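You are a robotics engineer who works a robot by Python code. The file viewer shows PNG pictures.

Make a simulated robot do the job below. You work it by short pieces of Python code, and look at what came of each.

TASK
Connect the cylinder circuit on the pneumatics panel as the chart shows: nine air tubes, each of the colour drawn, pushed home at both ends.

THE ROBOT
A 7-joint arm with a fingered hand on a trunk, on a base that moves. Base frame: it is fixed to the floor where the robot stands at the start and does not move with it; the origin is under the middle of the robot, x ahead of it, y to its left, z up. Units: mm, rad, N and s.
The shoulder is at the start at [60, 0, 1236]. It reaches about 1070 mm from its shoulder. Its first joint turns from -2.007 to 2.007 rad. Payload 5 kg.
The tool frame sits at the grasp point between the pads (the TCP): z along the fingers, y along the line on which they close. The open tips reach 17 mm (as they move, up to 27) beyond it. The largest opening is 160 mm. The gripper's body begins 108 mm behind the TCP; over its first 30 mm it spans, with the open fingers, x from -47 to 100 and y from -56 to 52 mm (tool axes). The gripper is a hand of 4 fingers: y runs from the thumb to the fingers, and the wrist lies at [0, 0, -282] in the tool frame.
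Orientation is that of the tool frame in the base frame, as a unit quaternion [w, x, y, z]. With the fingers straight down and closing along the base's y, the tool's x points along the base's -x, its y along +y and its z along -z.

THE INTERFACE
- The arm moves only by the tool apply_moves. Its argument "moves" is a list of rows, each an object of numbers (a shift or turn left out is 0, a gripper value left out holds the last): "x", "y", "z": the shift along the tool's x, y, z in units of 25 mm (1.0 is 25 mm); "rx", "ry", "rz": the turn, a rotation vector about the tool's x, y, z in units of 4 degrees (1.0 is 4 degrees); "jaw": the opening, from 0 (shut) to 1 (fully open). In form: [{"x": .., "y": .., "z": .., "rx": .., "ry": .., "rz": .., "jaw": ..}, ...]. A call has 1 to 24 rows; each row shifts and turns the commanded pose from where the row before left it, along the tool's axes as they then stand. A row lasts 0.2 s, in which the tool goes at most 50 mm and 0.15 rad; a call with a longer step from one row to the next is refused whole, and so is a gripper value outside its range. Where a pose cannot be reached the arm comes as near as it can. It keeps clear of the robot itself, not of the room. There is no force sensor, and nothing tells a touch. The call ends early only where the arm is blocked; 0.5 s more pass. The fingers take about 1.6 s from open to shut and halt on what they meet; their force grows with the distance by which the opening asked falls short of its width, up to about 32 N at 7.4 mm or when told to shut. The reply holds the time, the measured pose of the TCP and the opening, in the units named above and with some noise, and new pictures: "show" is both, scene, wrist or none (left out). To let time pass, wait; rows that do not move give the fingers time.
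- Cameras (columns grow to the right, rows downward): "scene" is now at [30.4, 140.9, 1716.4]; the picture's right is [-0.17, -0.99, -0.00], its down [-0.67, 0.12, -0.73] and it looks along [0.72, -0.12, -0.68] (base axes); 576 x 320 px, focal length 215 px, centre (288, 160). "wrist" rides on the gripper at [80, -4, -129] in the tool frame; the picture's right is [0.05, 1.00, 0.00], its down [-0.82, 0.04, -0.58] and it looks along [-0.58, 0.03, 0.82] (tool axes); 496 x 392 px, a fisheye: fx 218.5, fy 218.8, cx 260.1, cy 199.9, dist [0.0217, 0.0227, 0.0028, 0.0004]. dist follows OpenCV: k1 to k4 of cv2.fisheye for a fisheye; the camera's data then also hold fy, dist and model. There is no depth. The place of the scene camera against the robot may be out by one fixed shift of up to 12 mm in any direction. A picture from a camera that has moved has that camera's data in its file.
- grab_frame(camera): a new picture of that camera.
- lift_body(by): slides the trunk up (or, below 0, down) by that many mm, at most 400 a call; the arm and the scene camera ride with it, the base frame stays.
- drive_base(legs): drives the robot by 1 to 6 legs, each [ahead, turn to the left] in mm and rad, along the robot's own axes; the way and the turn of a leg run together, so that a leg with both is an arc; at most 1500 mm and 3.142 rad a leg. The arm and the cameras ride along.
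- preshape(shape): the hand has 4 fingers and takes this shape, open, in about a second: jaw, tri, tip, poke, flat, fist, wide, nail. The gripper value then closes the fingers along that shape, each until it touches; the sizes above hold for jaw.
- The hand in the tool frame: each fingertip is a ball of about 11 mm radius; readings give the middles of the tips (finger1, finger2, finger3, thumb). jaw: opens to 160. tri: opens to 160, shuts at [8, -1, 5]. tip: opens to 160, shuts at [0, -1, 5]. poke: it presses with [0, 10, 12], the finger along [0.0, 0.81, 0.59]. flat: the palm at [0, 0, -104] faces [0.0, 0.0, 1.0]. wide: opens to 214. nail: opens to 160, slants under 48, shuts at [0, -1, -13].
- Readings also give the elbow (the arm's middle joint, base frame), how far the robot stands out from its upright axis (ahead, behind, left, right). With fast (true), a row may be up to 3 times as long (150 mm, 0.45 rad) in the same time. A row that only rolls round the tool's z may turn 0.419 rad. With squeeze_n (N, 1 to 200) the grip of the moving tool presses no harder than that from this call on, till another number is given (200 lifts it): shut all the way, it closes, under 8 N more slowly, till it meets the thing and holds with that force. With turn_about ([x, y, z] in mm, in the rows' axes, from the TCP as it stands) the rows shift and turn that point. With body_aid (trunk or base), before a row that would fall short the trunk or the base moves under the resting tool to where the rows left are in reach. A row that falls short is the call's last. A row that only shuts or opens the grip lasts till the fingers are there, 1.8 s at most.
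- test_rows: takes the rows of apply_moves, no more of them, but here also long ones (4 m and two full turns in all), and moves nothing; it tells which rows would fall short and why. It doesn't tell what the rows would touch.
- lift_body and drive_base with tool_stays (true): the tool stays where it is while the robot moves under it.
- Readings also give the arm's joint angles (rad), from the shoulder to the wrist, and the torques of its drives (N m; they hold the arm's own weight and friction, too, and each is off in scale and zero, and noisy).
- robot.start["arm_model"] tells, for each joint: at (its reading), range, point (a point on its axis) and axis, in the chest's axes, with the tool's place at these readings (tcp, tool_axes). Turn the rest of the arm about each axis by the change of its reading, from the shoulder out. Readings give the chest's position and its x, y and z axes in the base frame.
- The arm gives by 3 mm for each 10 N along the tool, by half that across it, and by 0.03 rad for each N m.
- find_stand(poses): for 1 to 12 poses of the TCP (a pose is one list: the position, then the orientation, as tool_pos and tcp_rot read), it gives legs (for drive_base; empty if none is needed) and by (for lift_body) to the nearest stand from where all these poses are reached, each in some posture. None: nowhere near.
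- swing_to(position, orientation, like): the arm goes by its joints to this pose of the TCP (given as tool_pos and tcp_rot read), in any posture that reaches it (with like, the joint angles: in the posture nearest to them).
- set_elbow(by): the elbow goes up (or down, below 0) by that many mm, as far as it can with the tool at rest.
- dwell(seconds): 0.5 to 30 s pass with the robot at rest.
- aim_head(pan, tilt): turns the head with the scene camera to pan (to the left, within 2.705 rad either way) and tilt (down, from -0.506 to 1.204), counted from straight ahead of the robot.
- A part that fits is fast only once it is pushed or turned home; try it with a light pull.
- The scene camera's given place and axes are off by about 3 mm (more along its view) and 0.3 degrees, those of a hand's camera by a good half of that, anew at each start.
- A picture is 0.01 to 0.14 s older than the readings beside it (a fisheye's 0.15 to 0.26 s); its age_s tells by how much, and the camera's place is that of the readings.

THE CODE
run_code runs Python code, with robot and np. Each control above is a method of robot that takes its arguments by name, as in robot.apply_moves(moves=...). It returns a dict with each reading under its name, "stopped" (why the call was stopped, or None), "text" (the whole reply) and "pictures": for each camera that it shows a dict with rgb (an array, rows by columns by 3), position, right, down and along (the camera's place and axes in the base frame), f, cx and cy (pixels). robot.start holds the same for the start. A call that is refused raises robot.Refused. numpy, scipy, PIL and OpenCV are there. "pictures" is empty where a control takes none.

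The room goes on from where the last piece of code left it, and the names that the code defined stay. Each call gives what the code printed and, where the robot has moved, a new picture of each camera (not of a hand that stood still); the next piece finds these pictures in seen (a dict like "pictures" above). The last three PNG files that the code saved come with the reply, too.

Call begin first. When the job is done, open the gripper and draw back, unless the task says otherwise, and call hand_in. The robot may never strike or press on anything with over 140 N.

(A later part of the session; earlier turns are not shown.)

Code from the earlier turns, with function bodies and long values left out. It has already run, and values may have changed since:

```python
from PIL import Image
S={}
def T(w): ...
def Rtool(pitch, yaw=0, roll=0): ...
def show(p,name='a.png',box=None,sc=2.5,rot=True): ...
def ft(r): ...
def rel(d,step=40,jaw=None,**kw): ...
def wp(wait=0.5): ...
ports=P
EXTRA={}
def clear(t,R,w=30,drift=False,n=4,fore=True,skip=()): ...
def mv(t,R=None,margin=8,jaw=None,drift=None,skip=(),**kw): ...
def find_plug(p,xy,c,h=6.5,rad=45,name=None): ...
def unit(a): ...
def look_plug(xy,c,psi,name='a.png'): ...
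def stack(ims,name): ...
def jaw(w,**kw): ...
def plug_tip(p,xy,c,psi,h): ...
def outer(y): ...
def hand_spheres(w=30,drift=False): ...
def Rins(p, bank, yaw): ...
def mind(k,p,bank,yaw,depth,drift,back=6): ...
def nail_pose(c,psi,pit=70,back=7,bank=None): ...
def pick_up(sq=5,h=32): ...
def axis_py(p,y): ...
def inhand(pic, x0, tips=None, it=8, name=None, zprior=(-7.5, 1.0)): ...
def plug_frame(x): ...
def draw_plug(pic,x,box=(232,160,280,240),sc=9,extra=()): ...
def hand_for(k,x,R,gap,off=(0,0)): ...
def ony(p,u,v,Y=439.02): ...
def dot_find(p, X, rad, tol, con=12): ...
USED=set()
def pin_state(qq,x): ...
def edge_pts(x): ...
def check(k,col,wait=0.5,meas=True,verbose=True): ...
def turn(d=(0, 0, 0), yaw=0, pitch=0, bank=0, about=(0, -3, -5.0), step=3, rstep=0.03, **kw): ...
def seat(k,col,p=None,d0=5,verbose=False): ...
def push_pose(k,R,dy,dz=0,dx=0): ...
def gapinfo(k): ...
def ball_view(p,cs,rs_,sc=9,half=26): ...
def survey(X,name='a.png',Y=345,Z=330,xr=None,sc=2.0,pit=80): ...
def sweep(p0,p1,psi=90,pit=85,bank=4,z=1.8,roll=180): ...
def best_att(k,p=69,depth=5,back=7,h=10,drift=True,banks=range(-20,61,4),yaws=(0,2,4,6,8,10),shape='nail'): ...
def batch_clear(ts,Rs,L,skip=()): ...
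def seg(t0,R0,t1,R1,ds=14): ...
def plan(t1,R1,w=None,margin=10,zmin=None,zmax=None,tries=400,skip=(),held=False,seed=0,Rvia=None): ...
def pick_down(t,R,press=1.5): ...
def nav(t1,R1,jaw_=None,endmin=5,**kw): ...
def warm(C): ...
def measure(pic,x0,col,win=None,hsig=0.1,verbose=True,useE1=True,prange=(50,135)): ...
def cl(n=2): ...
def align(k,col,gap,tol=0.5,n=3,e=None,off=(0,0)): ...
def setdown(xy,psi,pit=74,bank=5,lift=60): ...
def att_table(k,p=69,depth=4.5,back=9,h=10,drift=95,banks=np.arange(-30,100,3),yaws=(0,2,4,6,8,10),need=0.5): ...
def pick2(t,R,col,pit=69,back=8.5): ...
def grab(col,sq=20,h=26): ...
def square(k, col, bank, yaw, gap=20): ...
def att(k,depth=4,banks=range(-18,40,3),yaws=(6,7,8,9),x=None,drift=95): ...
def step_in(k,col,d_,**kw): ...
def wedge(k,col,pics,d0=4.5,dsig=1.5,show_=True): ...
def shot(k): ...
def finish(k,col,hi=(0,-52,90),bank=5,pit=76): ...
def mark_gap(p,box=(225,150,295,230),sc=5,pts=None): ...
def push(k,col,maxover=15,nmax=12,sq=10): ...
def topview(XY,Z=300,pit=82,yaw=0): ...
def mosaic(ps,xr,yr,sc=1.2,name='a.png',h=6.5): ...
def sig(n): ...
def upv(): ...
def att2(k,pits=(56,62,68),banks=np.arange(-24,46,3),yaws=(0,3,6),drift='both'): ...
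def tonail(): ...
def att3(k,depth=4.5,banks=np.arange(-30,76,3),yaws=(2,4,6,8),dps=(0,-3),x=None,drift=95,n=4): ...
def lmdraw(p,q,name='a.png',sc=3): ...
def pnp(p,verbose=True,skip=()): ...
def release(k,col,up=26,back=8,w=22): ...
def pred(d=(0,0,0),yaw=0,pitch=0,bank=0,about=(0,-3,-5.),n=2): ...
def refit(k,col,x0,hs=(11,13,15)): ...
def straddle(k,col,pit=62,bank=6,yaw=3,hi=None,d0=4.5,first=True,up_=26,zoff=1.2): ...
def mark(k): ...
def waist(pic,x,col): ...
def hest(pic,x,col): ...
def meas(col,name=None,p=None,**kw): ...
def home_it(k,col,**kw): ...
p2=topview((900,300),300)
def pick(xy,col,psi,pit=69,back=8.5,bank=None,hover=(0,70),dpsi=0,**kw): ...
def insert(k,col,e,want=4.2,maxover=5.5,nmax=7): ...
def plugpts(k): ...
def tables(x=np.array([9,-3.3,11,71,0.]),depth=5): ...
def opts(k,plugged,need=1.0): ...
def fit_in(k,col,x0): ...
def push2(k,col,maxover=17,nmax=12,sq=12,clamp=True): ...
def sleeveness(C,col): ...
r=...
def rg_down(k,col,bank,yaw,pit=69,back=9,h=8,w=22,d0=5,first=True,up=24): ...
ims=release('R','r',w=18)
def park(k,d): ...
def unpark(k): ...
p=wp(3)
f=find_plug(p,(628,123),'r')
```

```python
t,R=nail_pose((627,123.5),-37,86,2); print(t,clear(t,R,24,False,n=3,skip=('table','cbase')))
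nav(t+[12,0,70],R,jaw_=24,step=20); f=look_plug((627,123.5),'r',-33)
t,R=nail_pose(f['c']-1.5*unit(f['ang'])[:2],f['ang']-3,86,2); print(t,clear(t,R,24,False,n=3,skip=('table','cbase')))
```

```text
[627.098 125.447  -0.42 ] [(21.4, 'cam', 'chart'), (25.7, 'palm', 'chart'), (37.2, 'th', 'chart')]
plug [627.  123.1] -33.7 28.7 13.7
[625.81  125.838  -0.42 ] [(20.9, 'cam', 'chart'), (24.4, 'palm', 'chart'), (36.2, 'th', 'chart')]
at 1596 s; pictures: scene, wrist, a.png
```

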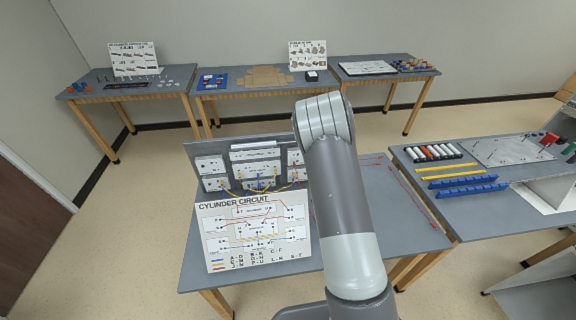

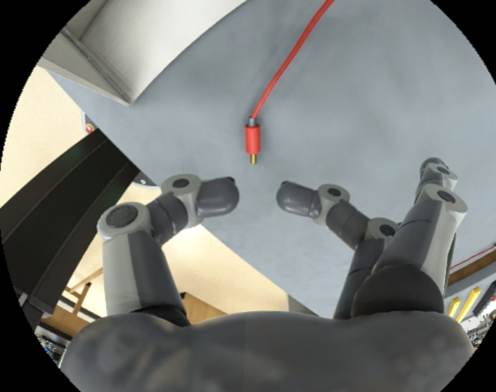

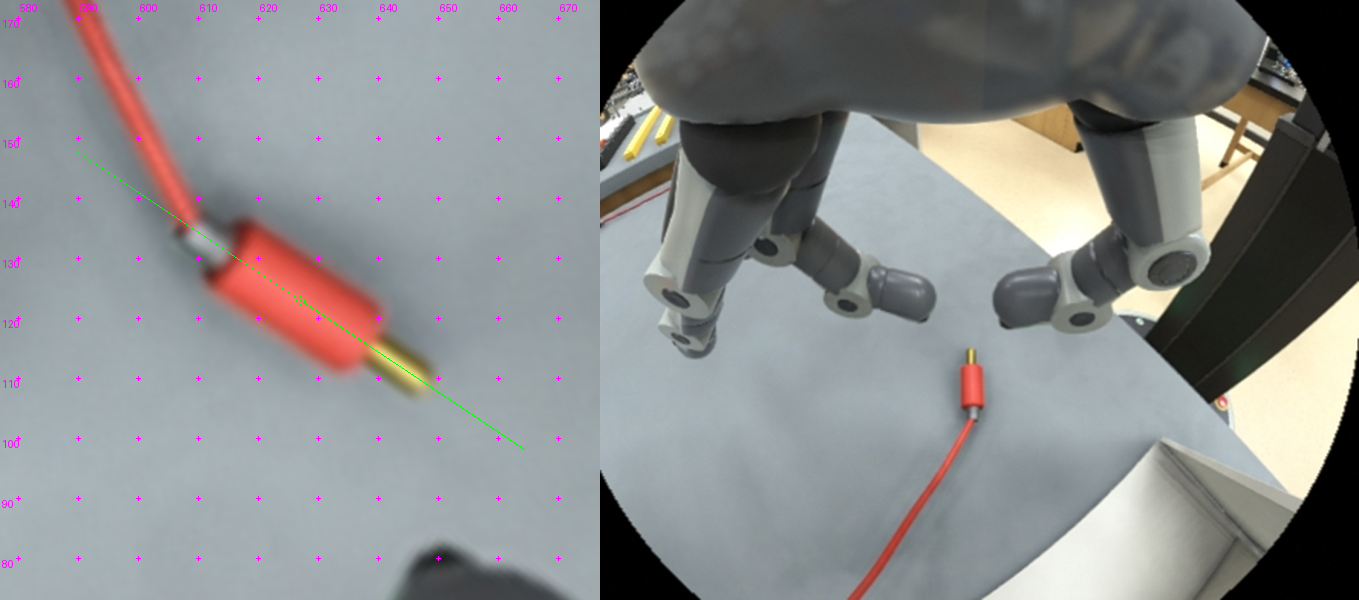

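```python
p=pick_down(t,R); r=jaw(0,squeeze_n=5); print(ft(r)); S['drift']=True
rel([0,0,14],step=7); q=wp(0.5); print(ft(S['r']))
t2,R2=nail_pose((668,152),-74,86,2)
mv(t2+[0,0,14],R2,skip=('table','cbase'),step=8); p2=wp(); print(ft(S['r']), clear(t2,R2,6,True,n=3,skip=('cbase',)))
show(p2) if False else None
```

```text
Traceback (most recent call last):
  File "code227", line 1, in <module>
    p=pick_down(t,R); r=jaw(0,squeeze_n=5); print(ft(r)); S['drift']=True
  File "code71", line 4, in pick_down
    if T(S['p'])[2]>t[2]+45: mv(t+[0,0,32],R,skip=sk,margin=5,step=25)
                             ~~^^^^^^^^^^^^^^^^^^^^^^^^^^^^^^^^^^^^^^^
  File "code26", line 69, in mv
    if c[0]<margin: raise RuntimeError(f'path not clear {c}')
                    ^^^^^^^^^^^^^^^^^^^^^^^^^^^^^^^^^^^^^^^^^
RuntimeError: path not clear (4.3, 'cam', 'chart', np.float64(0.5))
at 1596 s; pictures: none, as the robot has not moved
```

```python
t,R=nail_pose(f['c']-1.5*unit(f['ang'])[:2],f['ang']-6,88,2)
for z in(70,50,32,16,0): print(z,[clear(t+[dx,0,z],R,24,False,n=1,skip=('table','cbase'))[0] for dx in(0,12)])
```

```text
70 [(2.4, 'cam', 'chart'), (14.4, 'cam', 'chart')]
50 [(5.2, 'cam', 'chart'), (16.2, 'cam', 'chart')]
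32 [(10.8, 'cam', 'chart'), (20.1, 'cam', 'chart')]
16 [(17.0, 'cam', 'chart'), (24.9, 'cam', 'chart')]
0 [(23.8, 'cam', 'chart'), (30.6, 'cam', 'chart')]
at 1596 s; pictures: none, as the robot has not moved
```

```python
mv(t+[10,0,30],R,skip=('table','cbase'),step=15)
p=pick_down(t,R); r=jaw(0,squeeze_n=5); print(ft(r)); S['drift']=True
rel([0,0,12],step=6); q=wp(0.5); print(ft(S['r']))
t2,R2=nail_pose((668,152),-76,88,2)
mv(t2+[0,0,12],R2,skip=('table','cbase'),step=8); p2=wp(); print(ft(S['r']), clear(t2,R2,6,True,n=3,skip=('cbase',)))
```

```text
down [ 0.4  1.8 -1.1] [ 0.7 -0.6 -0.2] [-4.14, -24.03, -2.59, -4.56, 0.32, -0.44, -0.2]
(1601.1, 10.9, [[30, 121, -12], [0, 14, -13], [-30, 121, -12], [0, -18, -14]])
(1602.5, 8.5, [[30, 102, 0], [0, 14, -12], [-30, 101, 1], [1, -19, -15]])
(1604.9, 8.5, [[29, 100, 2], [0, 14, -12], [-30, 101, 1], [1, -19, -15]]) [(-17.8, 'f1', 'table'), (-15.7, 'f3', 'table'), (0.2, 'f2tip', 'table')]
at 1605 s; pictures: scene, wrist
```

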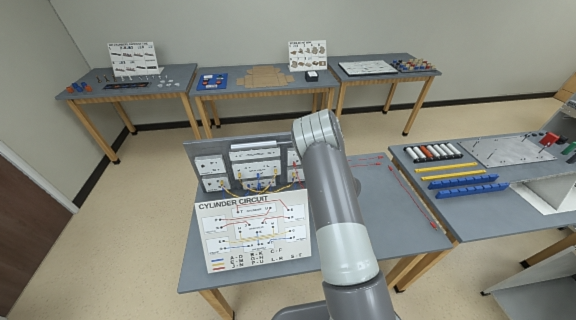

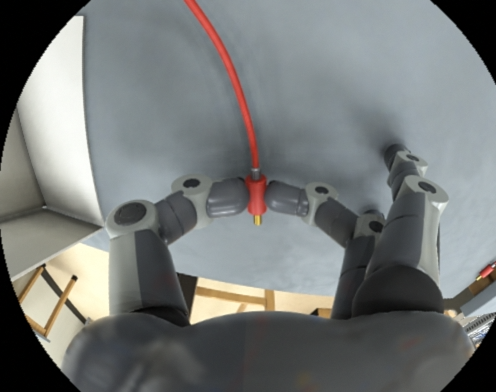

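```python
t3,R3=nail_pose((668,152),-76,88,2,bank=8); print(clear(t3+[0,0,3],R3,8,100,n=4,skip=('cbase',)))
mv(t3+[0,0,12],R3,skip=('table','cbase'),step=6); mv(t3+[0,0,3.5],R3,skip=('table','cbase'),step=4)
jaw(24); S['drift']=False; robot.dwell(seconds=0.5); rel([0,0,45],step=15)
f=look_plug((668,152),'r',-76)
```

```text
[(0.7, 'th', 'table'), (3.6, 'thtip', 'table'), (4.5, 'f1', 'table'), (6.6, 'f3', 'table')]
plug [659.3 147.2] -49.0 28.7 13.9
at 1610 s; pictures: scene, wrist, a.png
```

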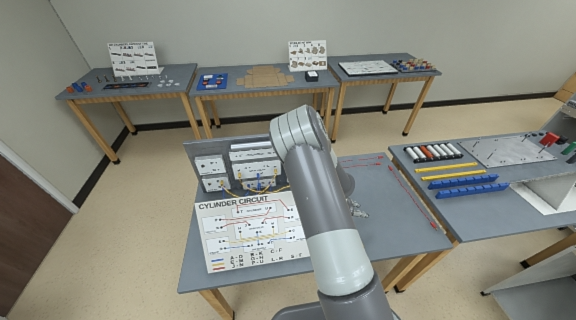

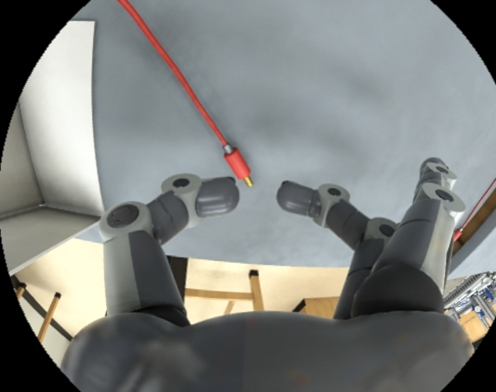

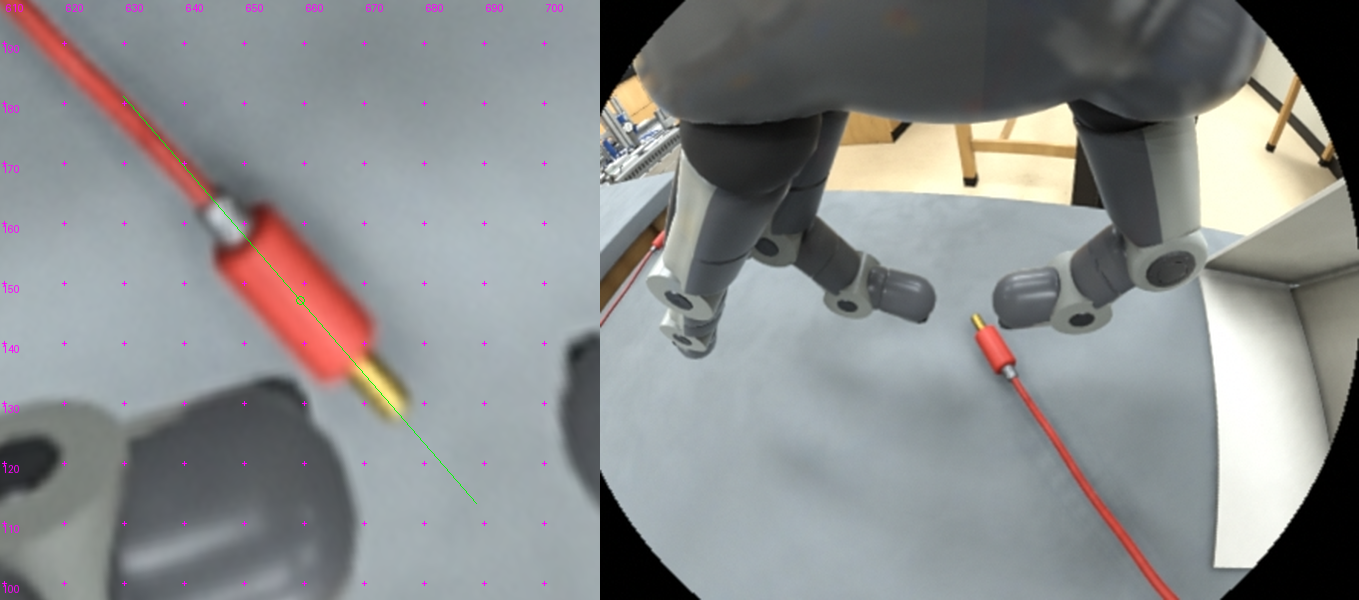

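```python
f=look_plug((659,147),'r',-49)
for dps in(-5,-8,-12):
  for pit in(67,69,71):
    t,R=nail_pose(f['c']-1.5*unit(f['ang'])[:2],f['ang']+dps,pit,9); print(dps,pit,[clear(t+[0,0,z],R,24,False,n=1,skip=('table','cbase'))[0][:2] for z in(0,16,32,45)])
```

```text
plug [658.7 146.7] -48.9 28.7 14.0
-5 67 [(4.7, 'wrist'), (6.7, 'wrist'), (9.9, 'wrist'), (12.7, 'wrist')]
-5 69 [(8.2, 'wrist'), (11.0, 'wrist'), (14.5, 'wrist'), (17.7, 'wrist')]
-5 71 [(13.1, 'wrist'), (16.5, 'wrist'), (20.0, 'wrist'), (23.2, 'wrist')]
-8 67 [(9.0, 'fore'), (12.4, 'wrist'), (14.9, 'wrist'), (17.5, 'wrist')]
-8 69 [(13.3, 'wrist'), (15.9, 'wrist'), (18.8, 'wrist'), (21.8, 'wrist')]
-8 71 [(17.5, 'wrist'), (20.6, 'wrist'), (23.6, 'wrist'), (26.9, 'wrist')]
-12 67 [(12.9, 'fore'), (20.1, 'wrist'), (21.8, 'wrist'), (24.1, 'wrist')]
-12 69 [(17.6, 'fore'), (22.7, 'wrist'), (24.9, 'wrist'), (27.6, 'wrist')]
-12 71 [(22.8, 'fore'), (26.5, 'wrist'), (28.9, 'wrist'), (32.0, 'wrist')]
at 1611 s; pictures: scene, wrist, a.png
```

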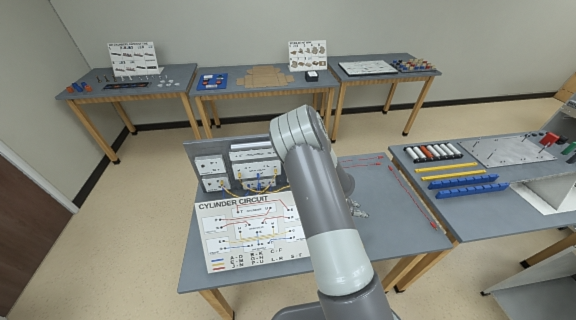

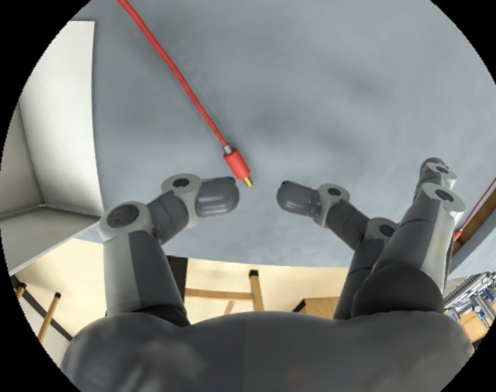

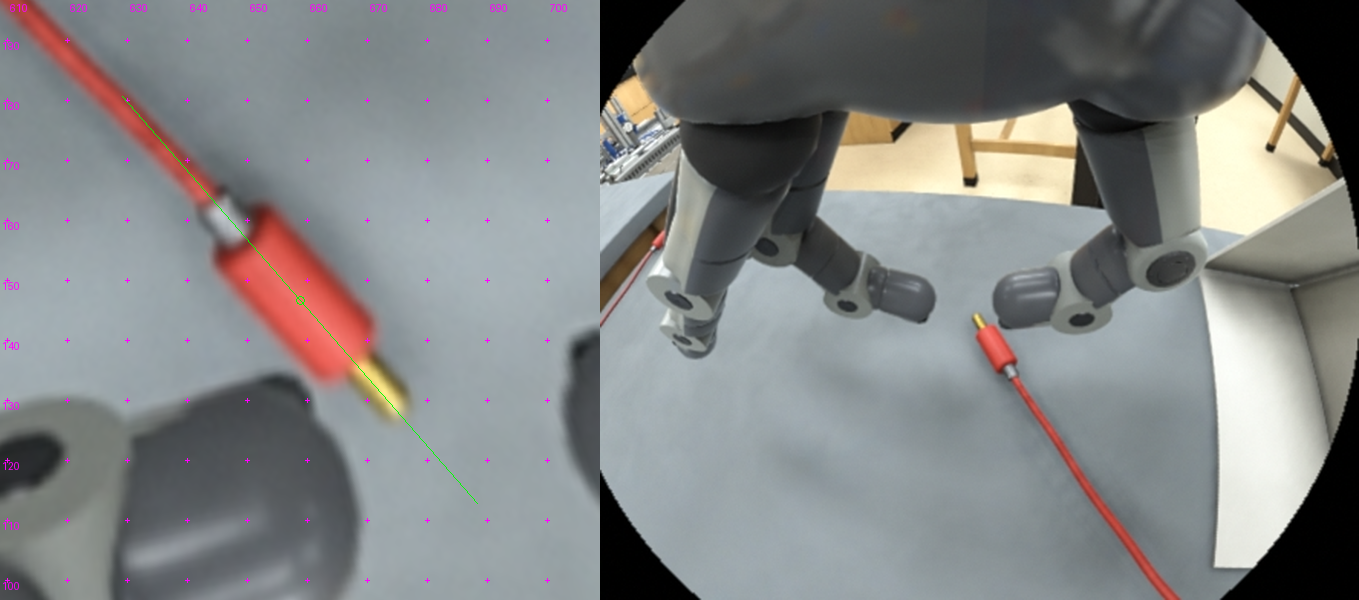

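```python
t,R=nail_pose(f['c']-1.5*unit(f['ang'])[:2],f['ang']-8,69,9)
nav(t+[6,-4,44],R,step=15,rstep=0.07); print(S['r']['joint angles'],T(S['r']['elbow']))
f=look_plug((659,147),'r',-49,name='b.png'); t,R=nail_pose(f['c']-1.5*unit(f['ang'])[:2],f['ang']-8,69,9)
pick2(t,R,'r',69,9); Image.fromarray(S['im']).save('a.png')
```

```text
[-0.464, 1.08, -0.754, 1.859, 0.354, 0.845, 0.236] [383.872  43.636 594.3  ]
plug [659.5 143.3] -49.1 29.7 13.5
go err [-1.593 -0.357 -2.741] 0.004
down [-0.4  2.  -0.5] [-0.7  0.1  0.7] [-3.74, -23.98, -8.33, -3.64, 0.17, -0.59, 0.01]
plug in hand [10.9 -3.   9.  67.6  8.5] res [ 0.2 -0.5 -0.9  0.8] w 5.8 18.9
plug in hand [ 8.6 -2.3  9.  68.   9.2] res [ 0.2 -0.5 -0.9  0.9] w 6.5 20.0
at 1620 s; pictures: scene, wrist, b.png, a.png
```

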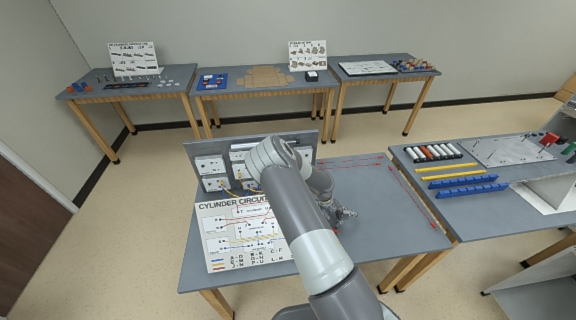

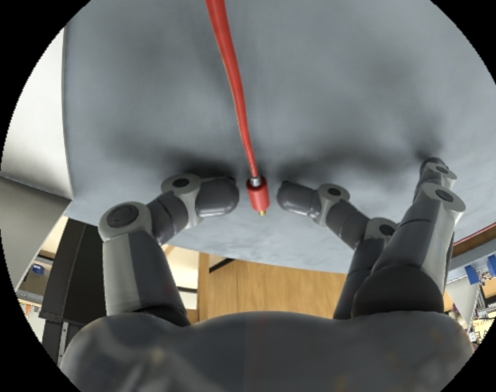

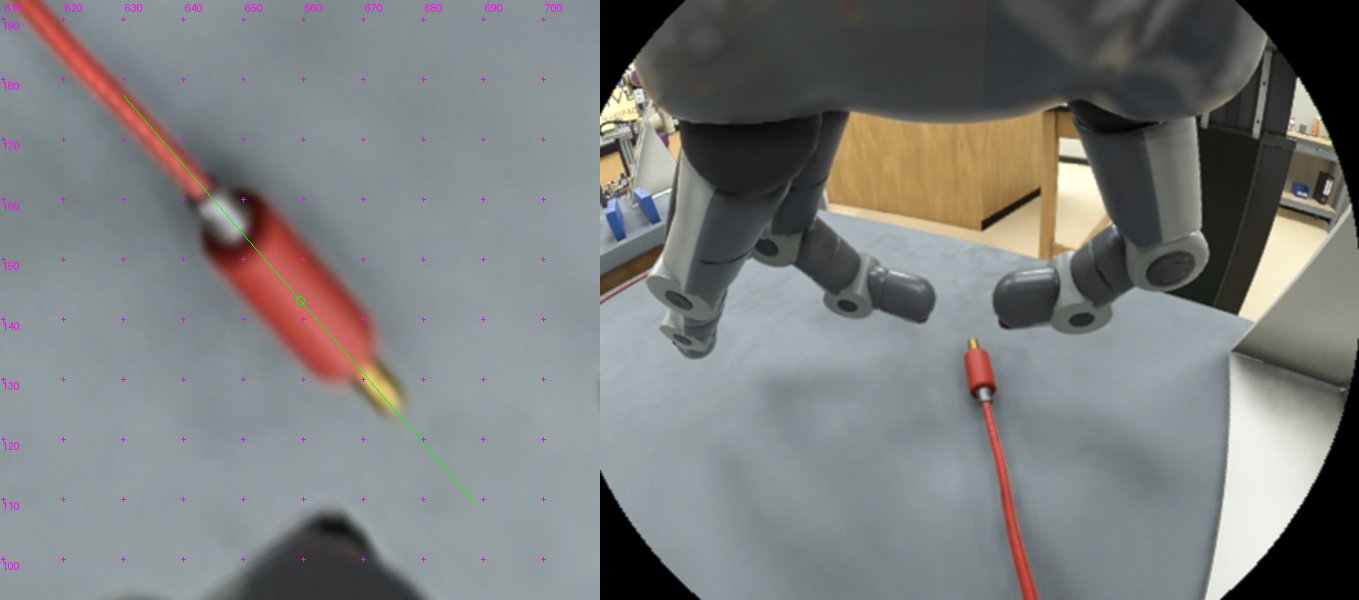

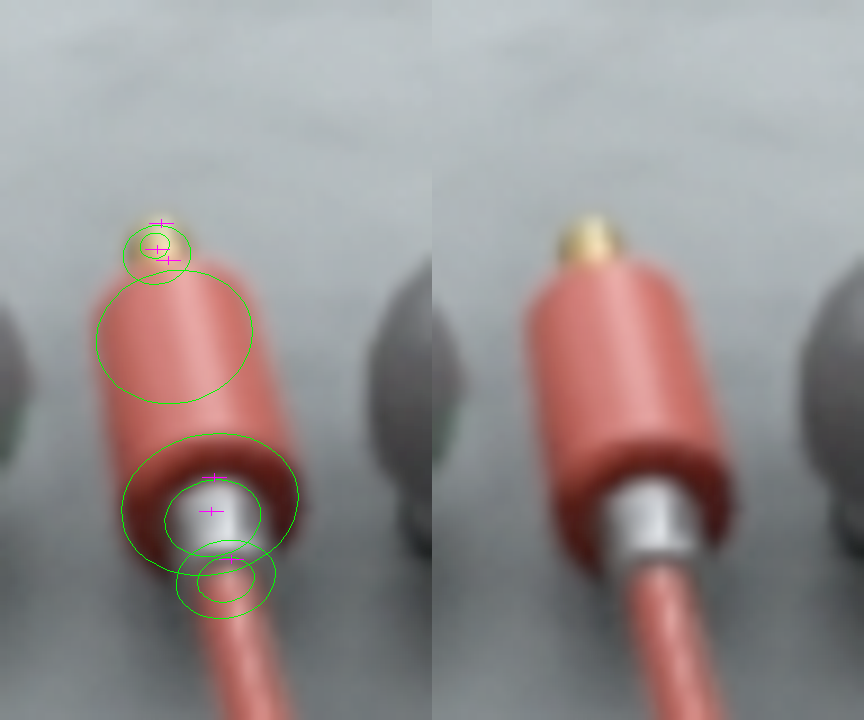

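```python
im=grab('r',sq=24,h=28); im=meas('r',prange=(58,85)); Image.fromarray(im).save('a.png')
print(opts('J',USED))
```

```text
(1621.1, 7.7, [[30, 117, -9], [0, 12, -12], [-30, 113, -5], [0, -18, -15]])
(1623.4, 5.7, [[30, 112, -5], [0, 13, -11], [-30, 110, -4], [1, -18, -14]])
(1625.2, 4.5, [[31, 95, 4], [0, 12, -11], [-30, 95, 6], [0, -17, -14]])
plug in hand [ 9.4 -3.3 10.  69.5  2.4] res [ 0.4 -1.3 -0.8  0.9] w 6.7 21.1
waist 7.5 h 9.6 width 4.5
plug in hand [ 8.9 -3.3  9.6 69.5  2.3] res [ 0.3 -1.  -0.6  0.7] w 6.7 21.2
y2:-21..-21 y4:-21..6 y6:-24..18 y8:-27..27 y10:-45..51
at 1626 s; pictures: scene, wrist, a.png
```

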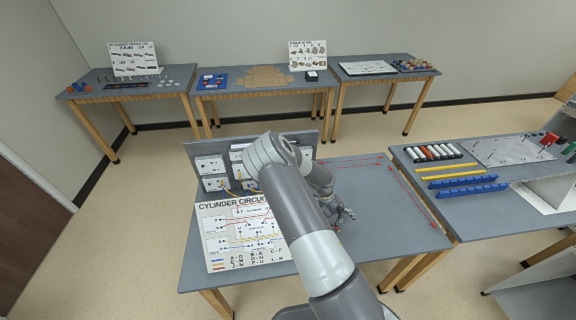

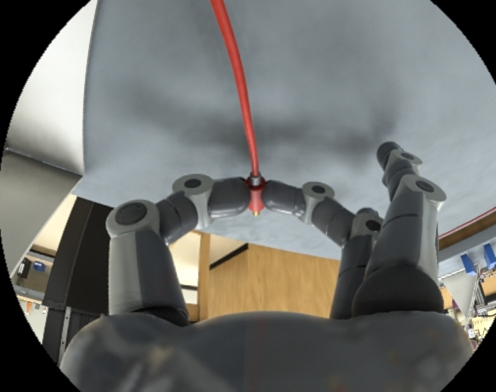

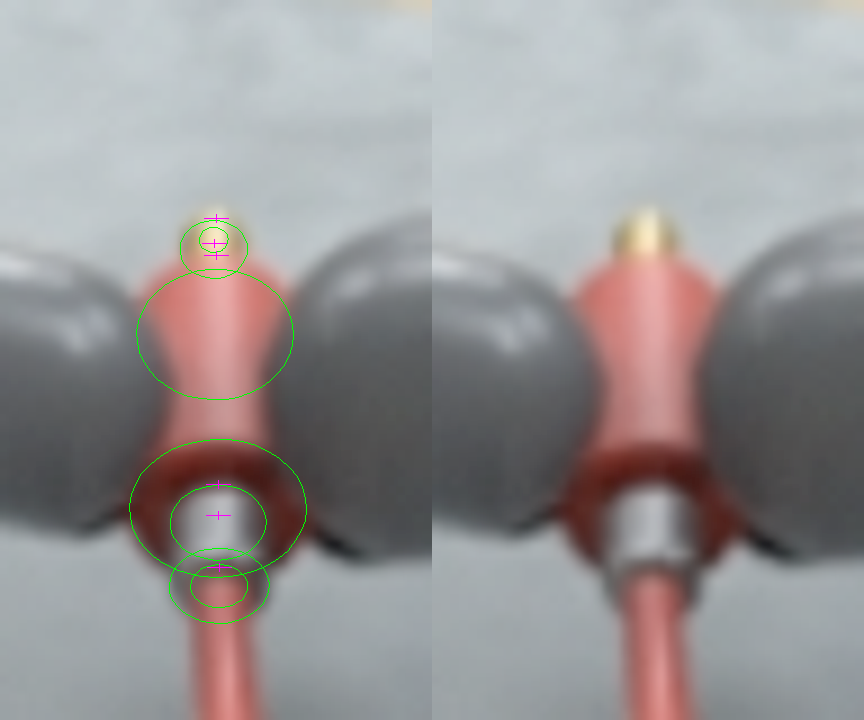

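```python
nav([690,190,90],Rtool(72,-135,180),step=15,rstep=0.08,held=True)
nav([690,270,190],Rtool(70,-75,180),step=15,rstep=0.08,held=True); p1=wp()
nav([630,350,215],Rtool(68,-15,180),step=15,rstep=0.08,held=True); p2=wp()
Image.fromarray(np.hstack([p1['rgb'][::-1,::-1],p2['rgb'][::-1,::-1]])).save('a.png'); print(ft(S['r']),S['r']['joint angles'])
```

```text
(1635.1, 2.9, [[29, 94, 5], [0, 12, -11], [-30, 95, 5], [0, -17, -14]]) [0.113, 0.585, -0.054, 1.817, -0.138, 0.415, -1.541]
at 1635 s; pictures: scene, wrist, a.png
```

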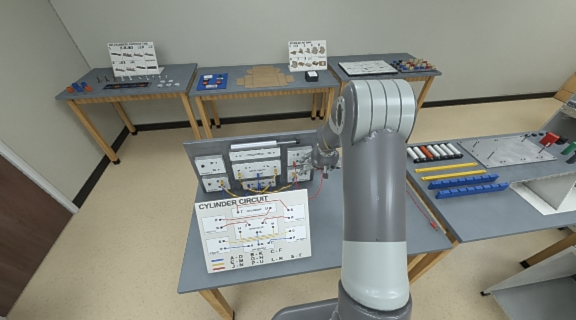

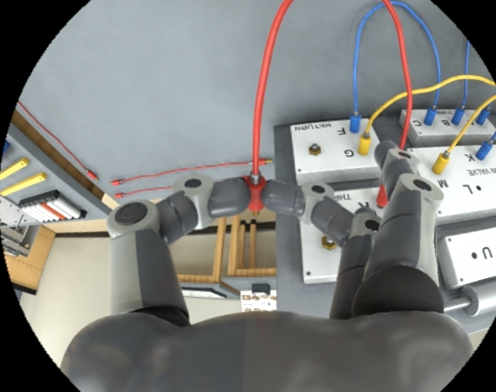

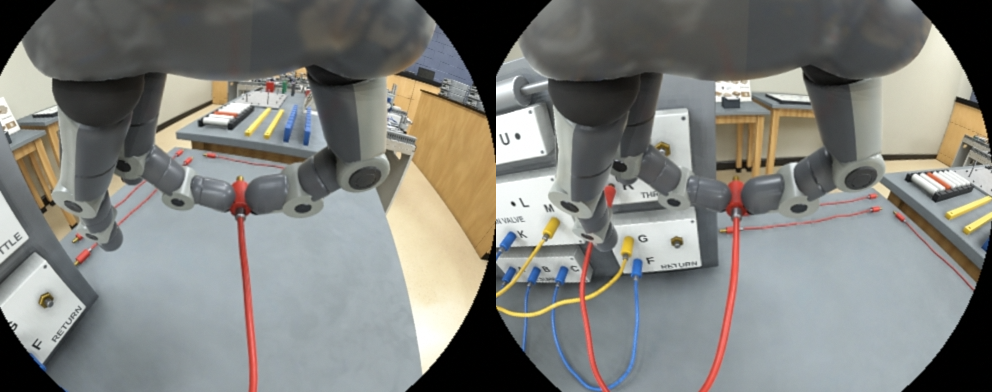

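```python
nav([620,358,245],Rins(68,0,0),step=12,rstep=0.08,held=True)
nav([480,370,245],Rins(68,0,0),step=12,held=True); p1=wp()
nav([370,372,225],Rins(68,0,0),step=12,held=True); p2=wp()
Image.fromarray(np.hstack([p1['rgb'][::-1,::-1],p2['rgb'][::-1,::-1]])).resize((1488,588)).save('a.png'); print(ft(S['r']),S['r']['joint angles'])
im=meas('r',prange=(58,88)); Image.fromarray(im).save('b.png')
att3('J',depth=6.5,banks=np.arange(-24,30,3),yaws=(2,4,6),dps=(0,))
```

```text
(1642.7, 3.0, [[31, 95, 5], [0, 12, -11], [-30, 95, 5], [0, -17, -14]]) [-0.29, 0.627, -0.035, 1.7, -0.312, 0.52, -1.297]
waist 6.8 h 10.6 width 3.0
plug in hand [ 7.8 -3.7 10.6 72.3  2.7] res [ 0.3 -1.6 -0.2  0.4] w 6.3 21.6
J dp 0 yaw 2 [(-18, -0.0), (-21, -0.2), (-15, -0.6), (-12, -1.3)] [(-0.0, 'f3', 'main'), (5.2, 'f3', 'cyl')]
J dp 0 yaw 4 [(-15, 1.2), (-18, 1.1), (-12, 0.6), (-9, 0.0)] [(1.2, 'f3', 'main'), (7.1, 'f3', 'cyl')]
J dp 0 yaw 6 [(-12, 2.8), (-15, 2.7), (-9, 2.3), (-18, 1.9)] [(2.8, 'f3', 'main'), (7.7, 'f3', 'cyl')]
at 1643 s; pictures: scene, wrist, a.png, b.png
```

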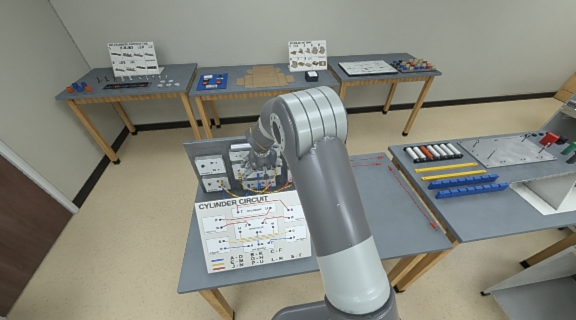

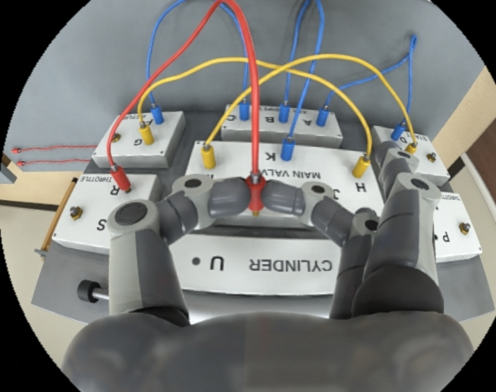

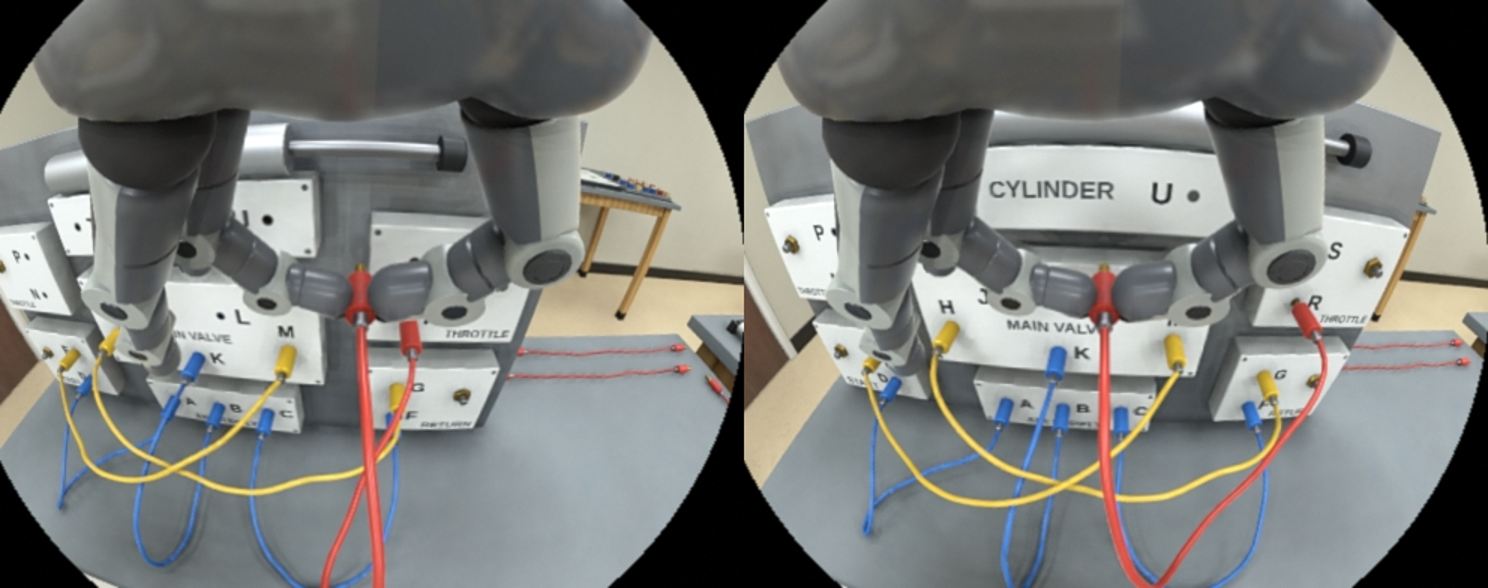

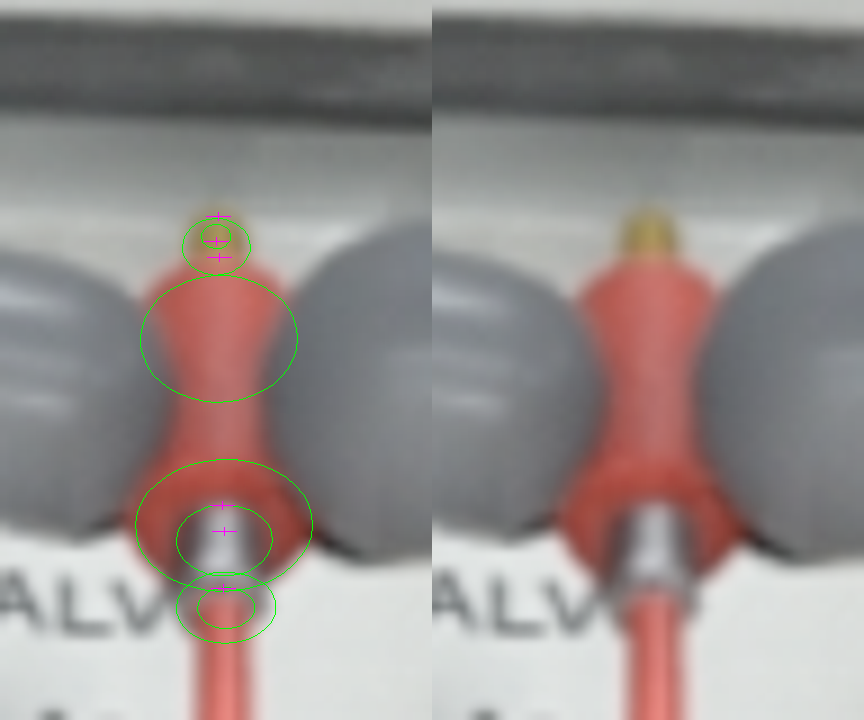

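```python
z,m=wedge('R','r',[(S['pic'],pnp(S['pic'],False))],d0=6,dsig=3); w0=S['wim']
dh=12-S['x'][2]; S['h']=12.; S['x'][0]+=1.1*dh; S['x'][2]=12
print(S['x']); e,ax=square('J','r',-13,4+S['x'][4],gap=26); e,ax=align('J','r',15,e=e); stack([S['im']]+w0,'a.png')
```

```text
wedge R d,dx,dz [ 6.9  2.2 -4.5] misfit 0.02
[ 9.359 -3.699 12.    72.285  2.715]
  tip-port [ -0.63 -26.99  -0.14] axis yaw,up [ 7.2 -0.1] (3.0, [[30, 93, 4], [0, 12, -11], [-30, 95, 5], [0, -17, -14]]) [-4.64, -30.39, -3.45, -11.3, -0.02, -0.8, -0.2]
  tip-port [  0.19 -15.34  -0.27] axis yaw,up [7.1 0.2] (3.0, [[30, 93, 4], [0, 12, -11], [-30, 95, 5], [0, -17, -14]]) [-4.35, -30.79, -2.98, -10.93, 0.04, -0.84, 0.06]
x [ 8.3 -4.  12.  73.9  3. ] [(16.3, 'f3', 'main'), (20.2, 'f3', 'thrL')]
at 1647 s; pictures: scene, wrist, a.png
```

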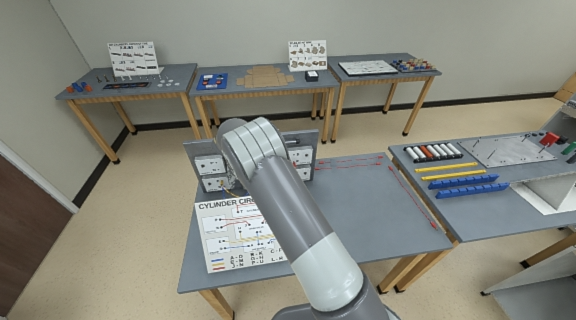

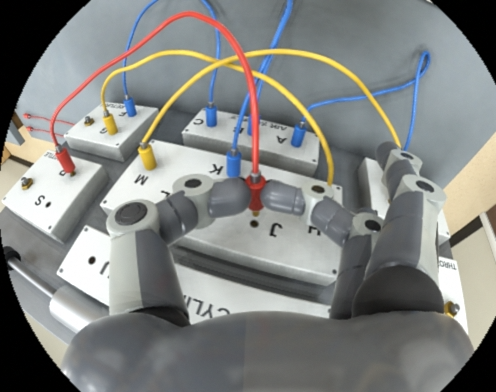

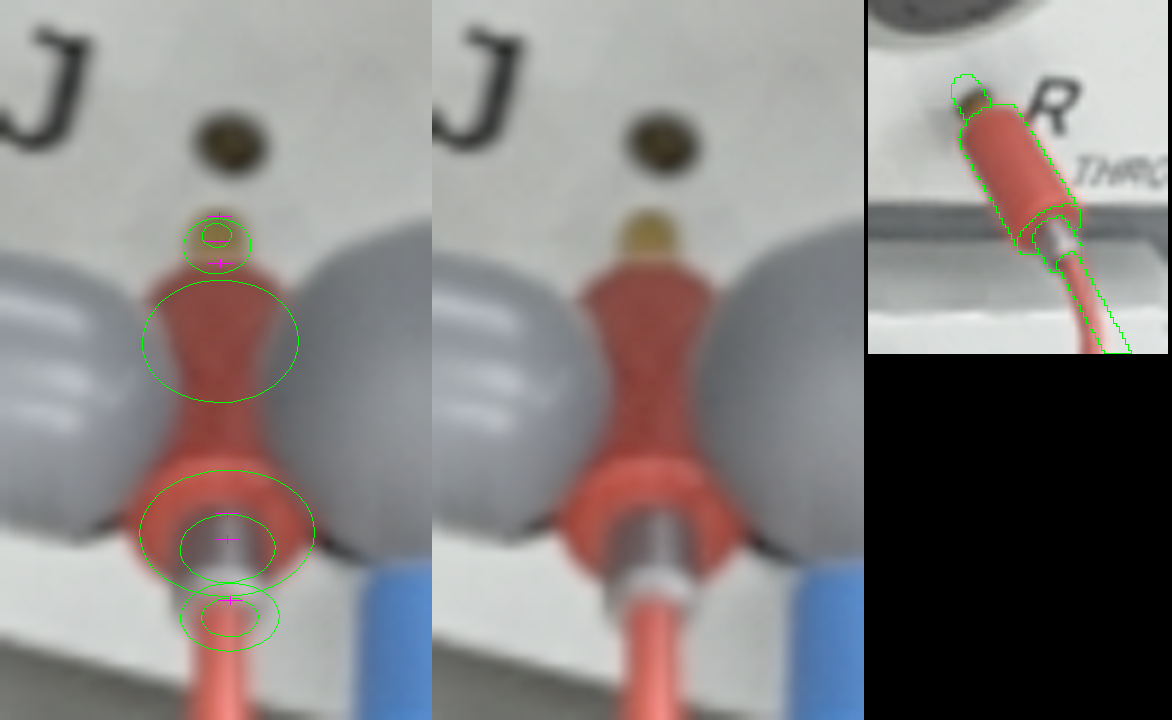

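```python
for d in(15,18,21,22.5): print(d,pred([0,d,0],n=3))
print(ports['E'],ports['H'])
```

```text
15 [(5.7, 'f3', 'main'), (11.5, 'f3', 'thrL'), (13.2, 'f3', 'cyl')]
18 [(4.0, 'f3', 'main'), (10.4, 'f3', 'cyl'), (10.6, 'f3', 'thrL')]
21 [(2.2, 'f3', 'main'), (7.6, 'f3', 'cyl'), (10.0, 'f3', 'thrL')]
22.5 [(0.9, 'f3', 'main'), (6.3, 'f3', 'cyl'), (9.9, 'f3', 'thrL')]
[155.573 439.022 106.553] [248.269 439.022 147.046]
at 1647 s; pictures: none, as the robot has not moved
```

```python
ims=insert('J','r',e,want=6.5,nmax=4); stack(ims[-6:],'a.png')
```

```text
[ 0.  -5.2  0.8]
[ 0.1 -1.5  0.3]
[ 0.2  0.8 -0. ] ov0.1 j6 0.2 w3.0 | d 3.2 tilt 3.5 x[10.  -3.9 14.  77.4  3.6] (5.1, 'f3', 'main') yw0
[-0.   2.8  0.1] ov0.5 j6 -0.3 w3.0 | d 5.0 tilt 3.2 x[ 9.9 -3.8 13.7 76.9  3.9] (4.1, 'f3', 'main') yw0
[-0.3  4.4 -0.2] ov1.3 j6 -0.9 w2.5 | d 6.0 tilt 3.0 x[ 9.2 -3.5 13.3 76.9  2.5] (3.4, 'f3', 'main') yw0
[-0.5  5.4 -0. ] ov2.7 j6 -1.6 w2.4 | d 9.1 tilt 6.3 x[10.4 -3.4 15.1 80.3 -0.5] (2.7, 'f3', 'main') yw0
at 1656 s; pictures: scene, wrist, a.png
```

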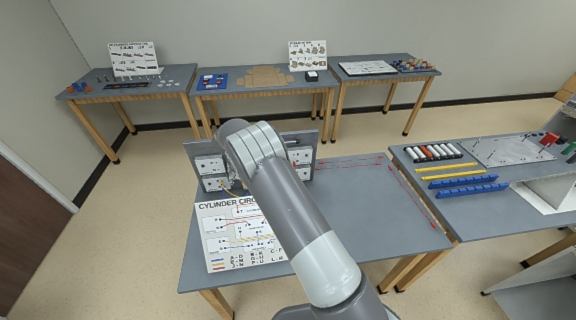

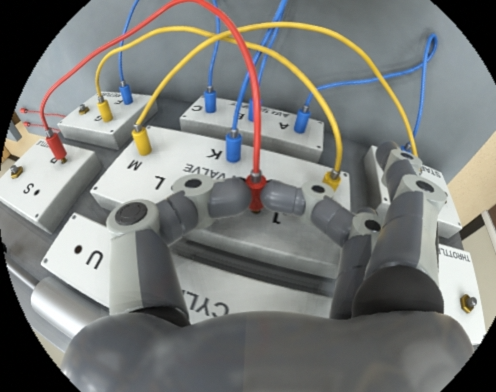

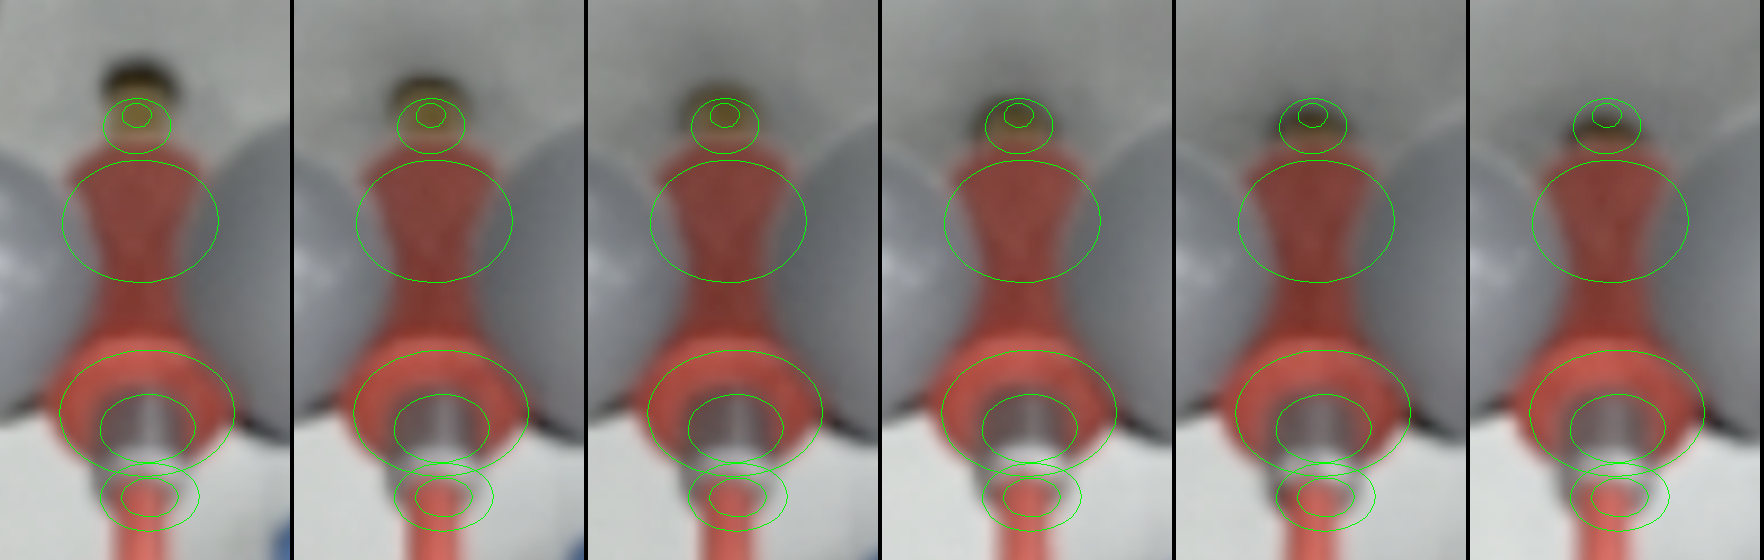

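```python
S['over']=S['over']*0.7
ims=release('J','r',w=16); stack(ims,'a.png'); att2('J',pits=(62,))
```

```text
wedge J d,dx,dz [ 4.6  5.  -8.1] misfit 0.01
J pit 62 yaw 0 [(-24, 2.4), (9, 1.7), (6, 1.6), (12, 1.1), (3, 0.5)]
J pit 62 yaw 3 [(-24, 6.4), (6, 5.5), (9, 5.4), (15, 5.0), (12, 4.9)]
J pit 62 yaw 6 [(6, 10.5), (-24, 10.4), (3, 10.0), (-21, 9.7), (15, 9.6)]
at 1660 s; pictures: scene, wrist, a.png
```

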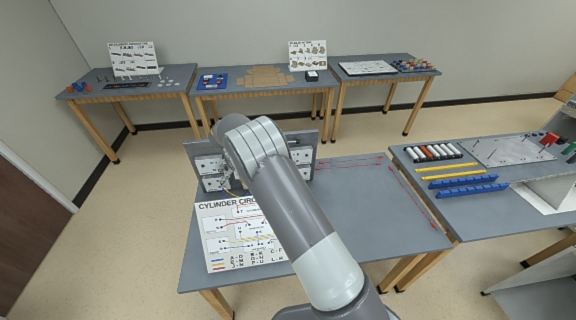

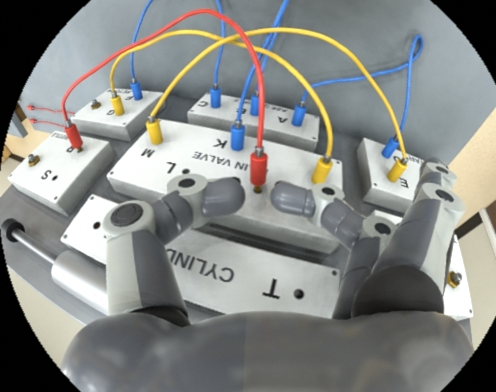

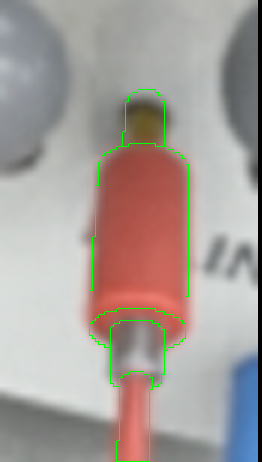

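```python
ims=straddle('J','r',pit=63,bank=5,yaw=5,d0=4.6); stack(ims,'a.png') if isinstance(ims,list) else print(type(ims))
```

```text
wedge J d,dx,dz [ 4.2  3.9 -6.7] misfit 0.02
wedge J d,dx,dz [ 4.3  3.8 -5.6] misfit 0.03
wedge J d,dx,dz [ 4.4  3.7 -6.1] misfit 0.02
gap [  4.1 -45.8  -6.1] want [  4.6 -45.8  -6.4] [(27.5, 'f3', 'thrL'), (29.2, 'thtip', 'ferK')]
at 1672 s; pictures: scene, wrist, a.png
```

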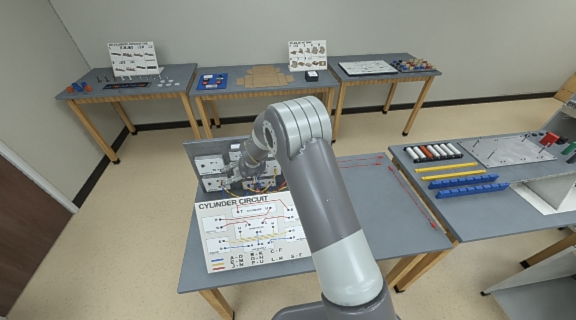

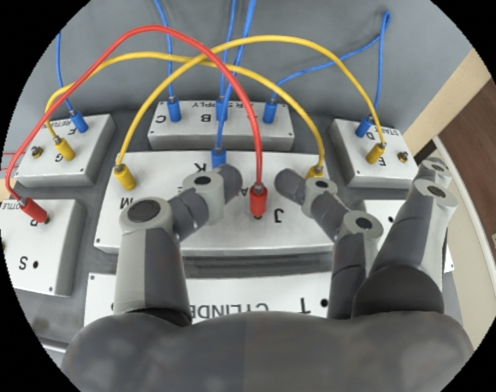

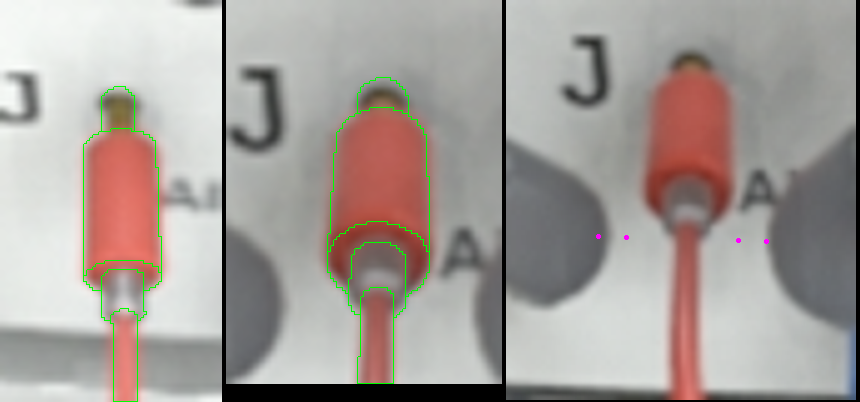

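```python
home=home_it('J','r',bank=3)
```

```text
clamp w 2.3 [  3.8 -45.9  -6. ]
(2.9,-45.3,-2.3) ov1 w2.8 j-0.6 | (1.4,-42.6,-0.5) ov1 w2.8 j-1.0 | (0.7,-40.7,-0.5) ov2 w3.2 j-1.8 | (0.3,-39.7,-0.1) ov4 w3.3 j-3.1 | (0.2,-38.7,-0.3) ov6 w3.4 j-3.8 | (0.1,-34.3,-0.7) ov5 w3.5 j-3.2 | (-0.3,-33.9,-0.7) ov7 w3.6 j-4.4 | (-0.3,-33.6,-0.9) ov10 w3.5 j-5.7 (10.4, 'f3', 'main')
home
wedge J d,dx,dz [14.6  0.2 -1.4] misfit 0.02
seat J depth 13.4 [13.4 14.2 13.1] view 55
['A', 'B', 'C', 'D', 'E', 'F', 'G', 'H', 'J', 'K', 'M', 'R']
at 1692 s; pictures: scene, wrist, b.png
```

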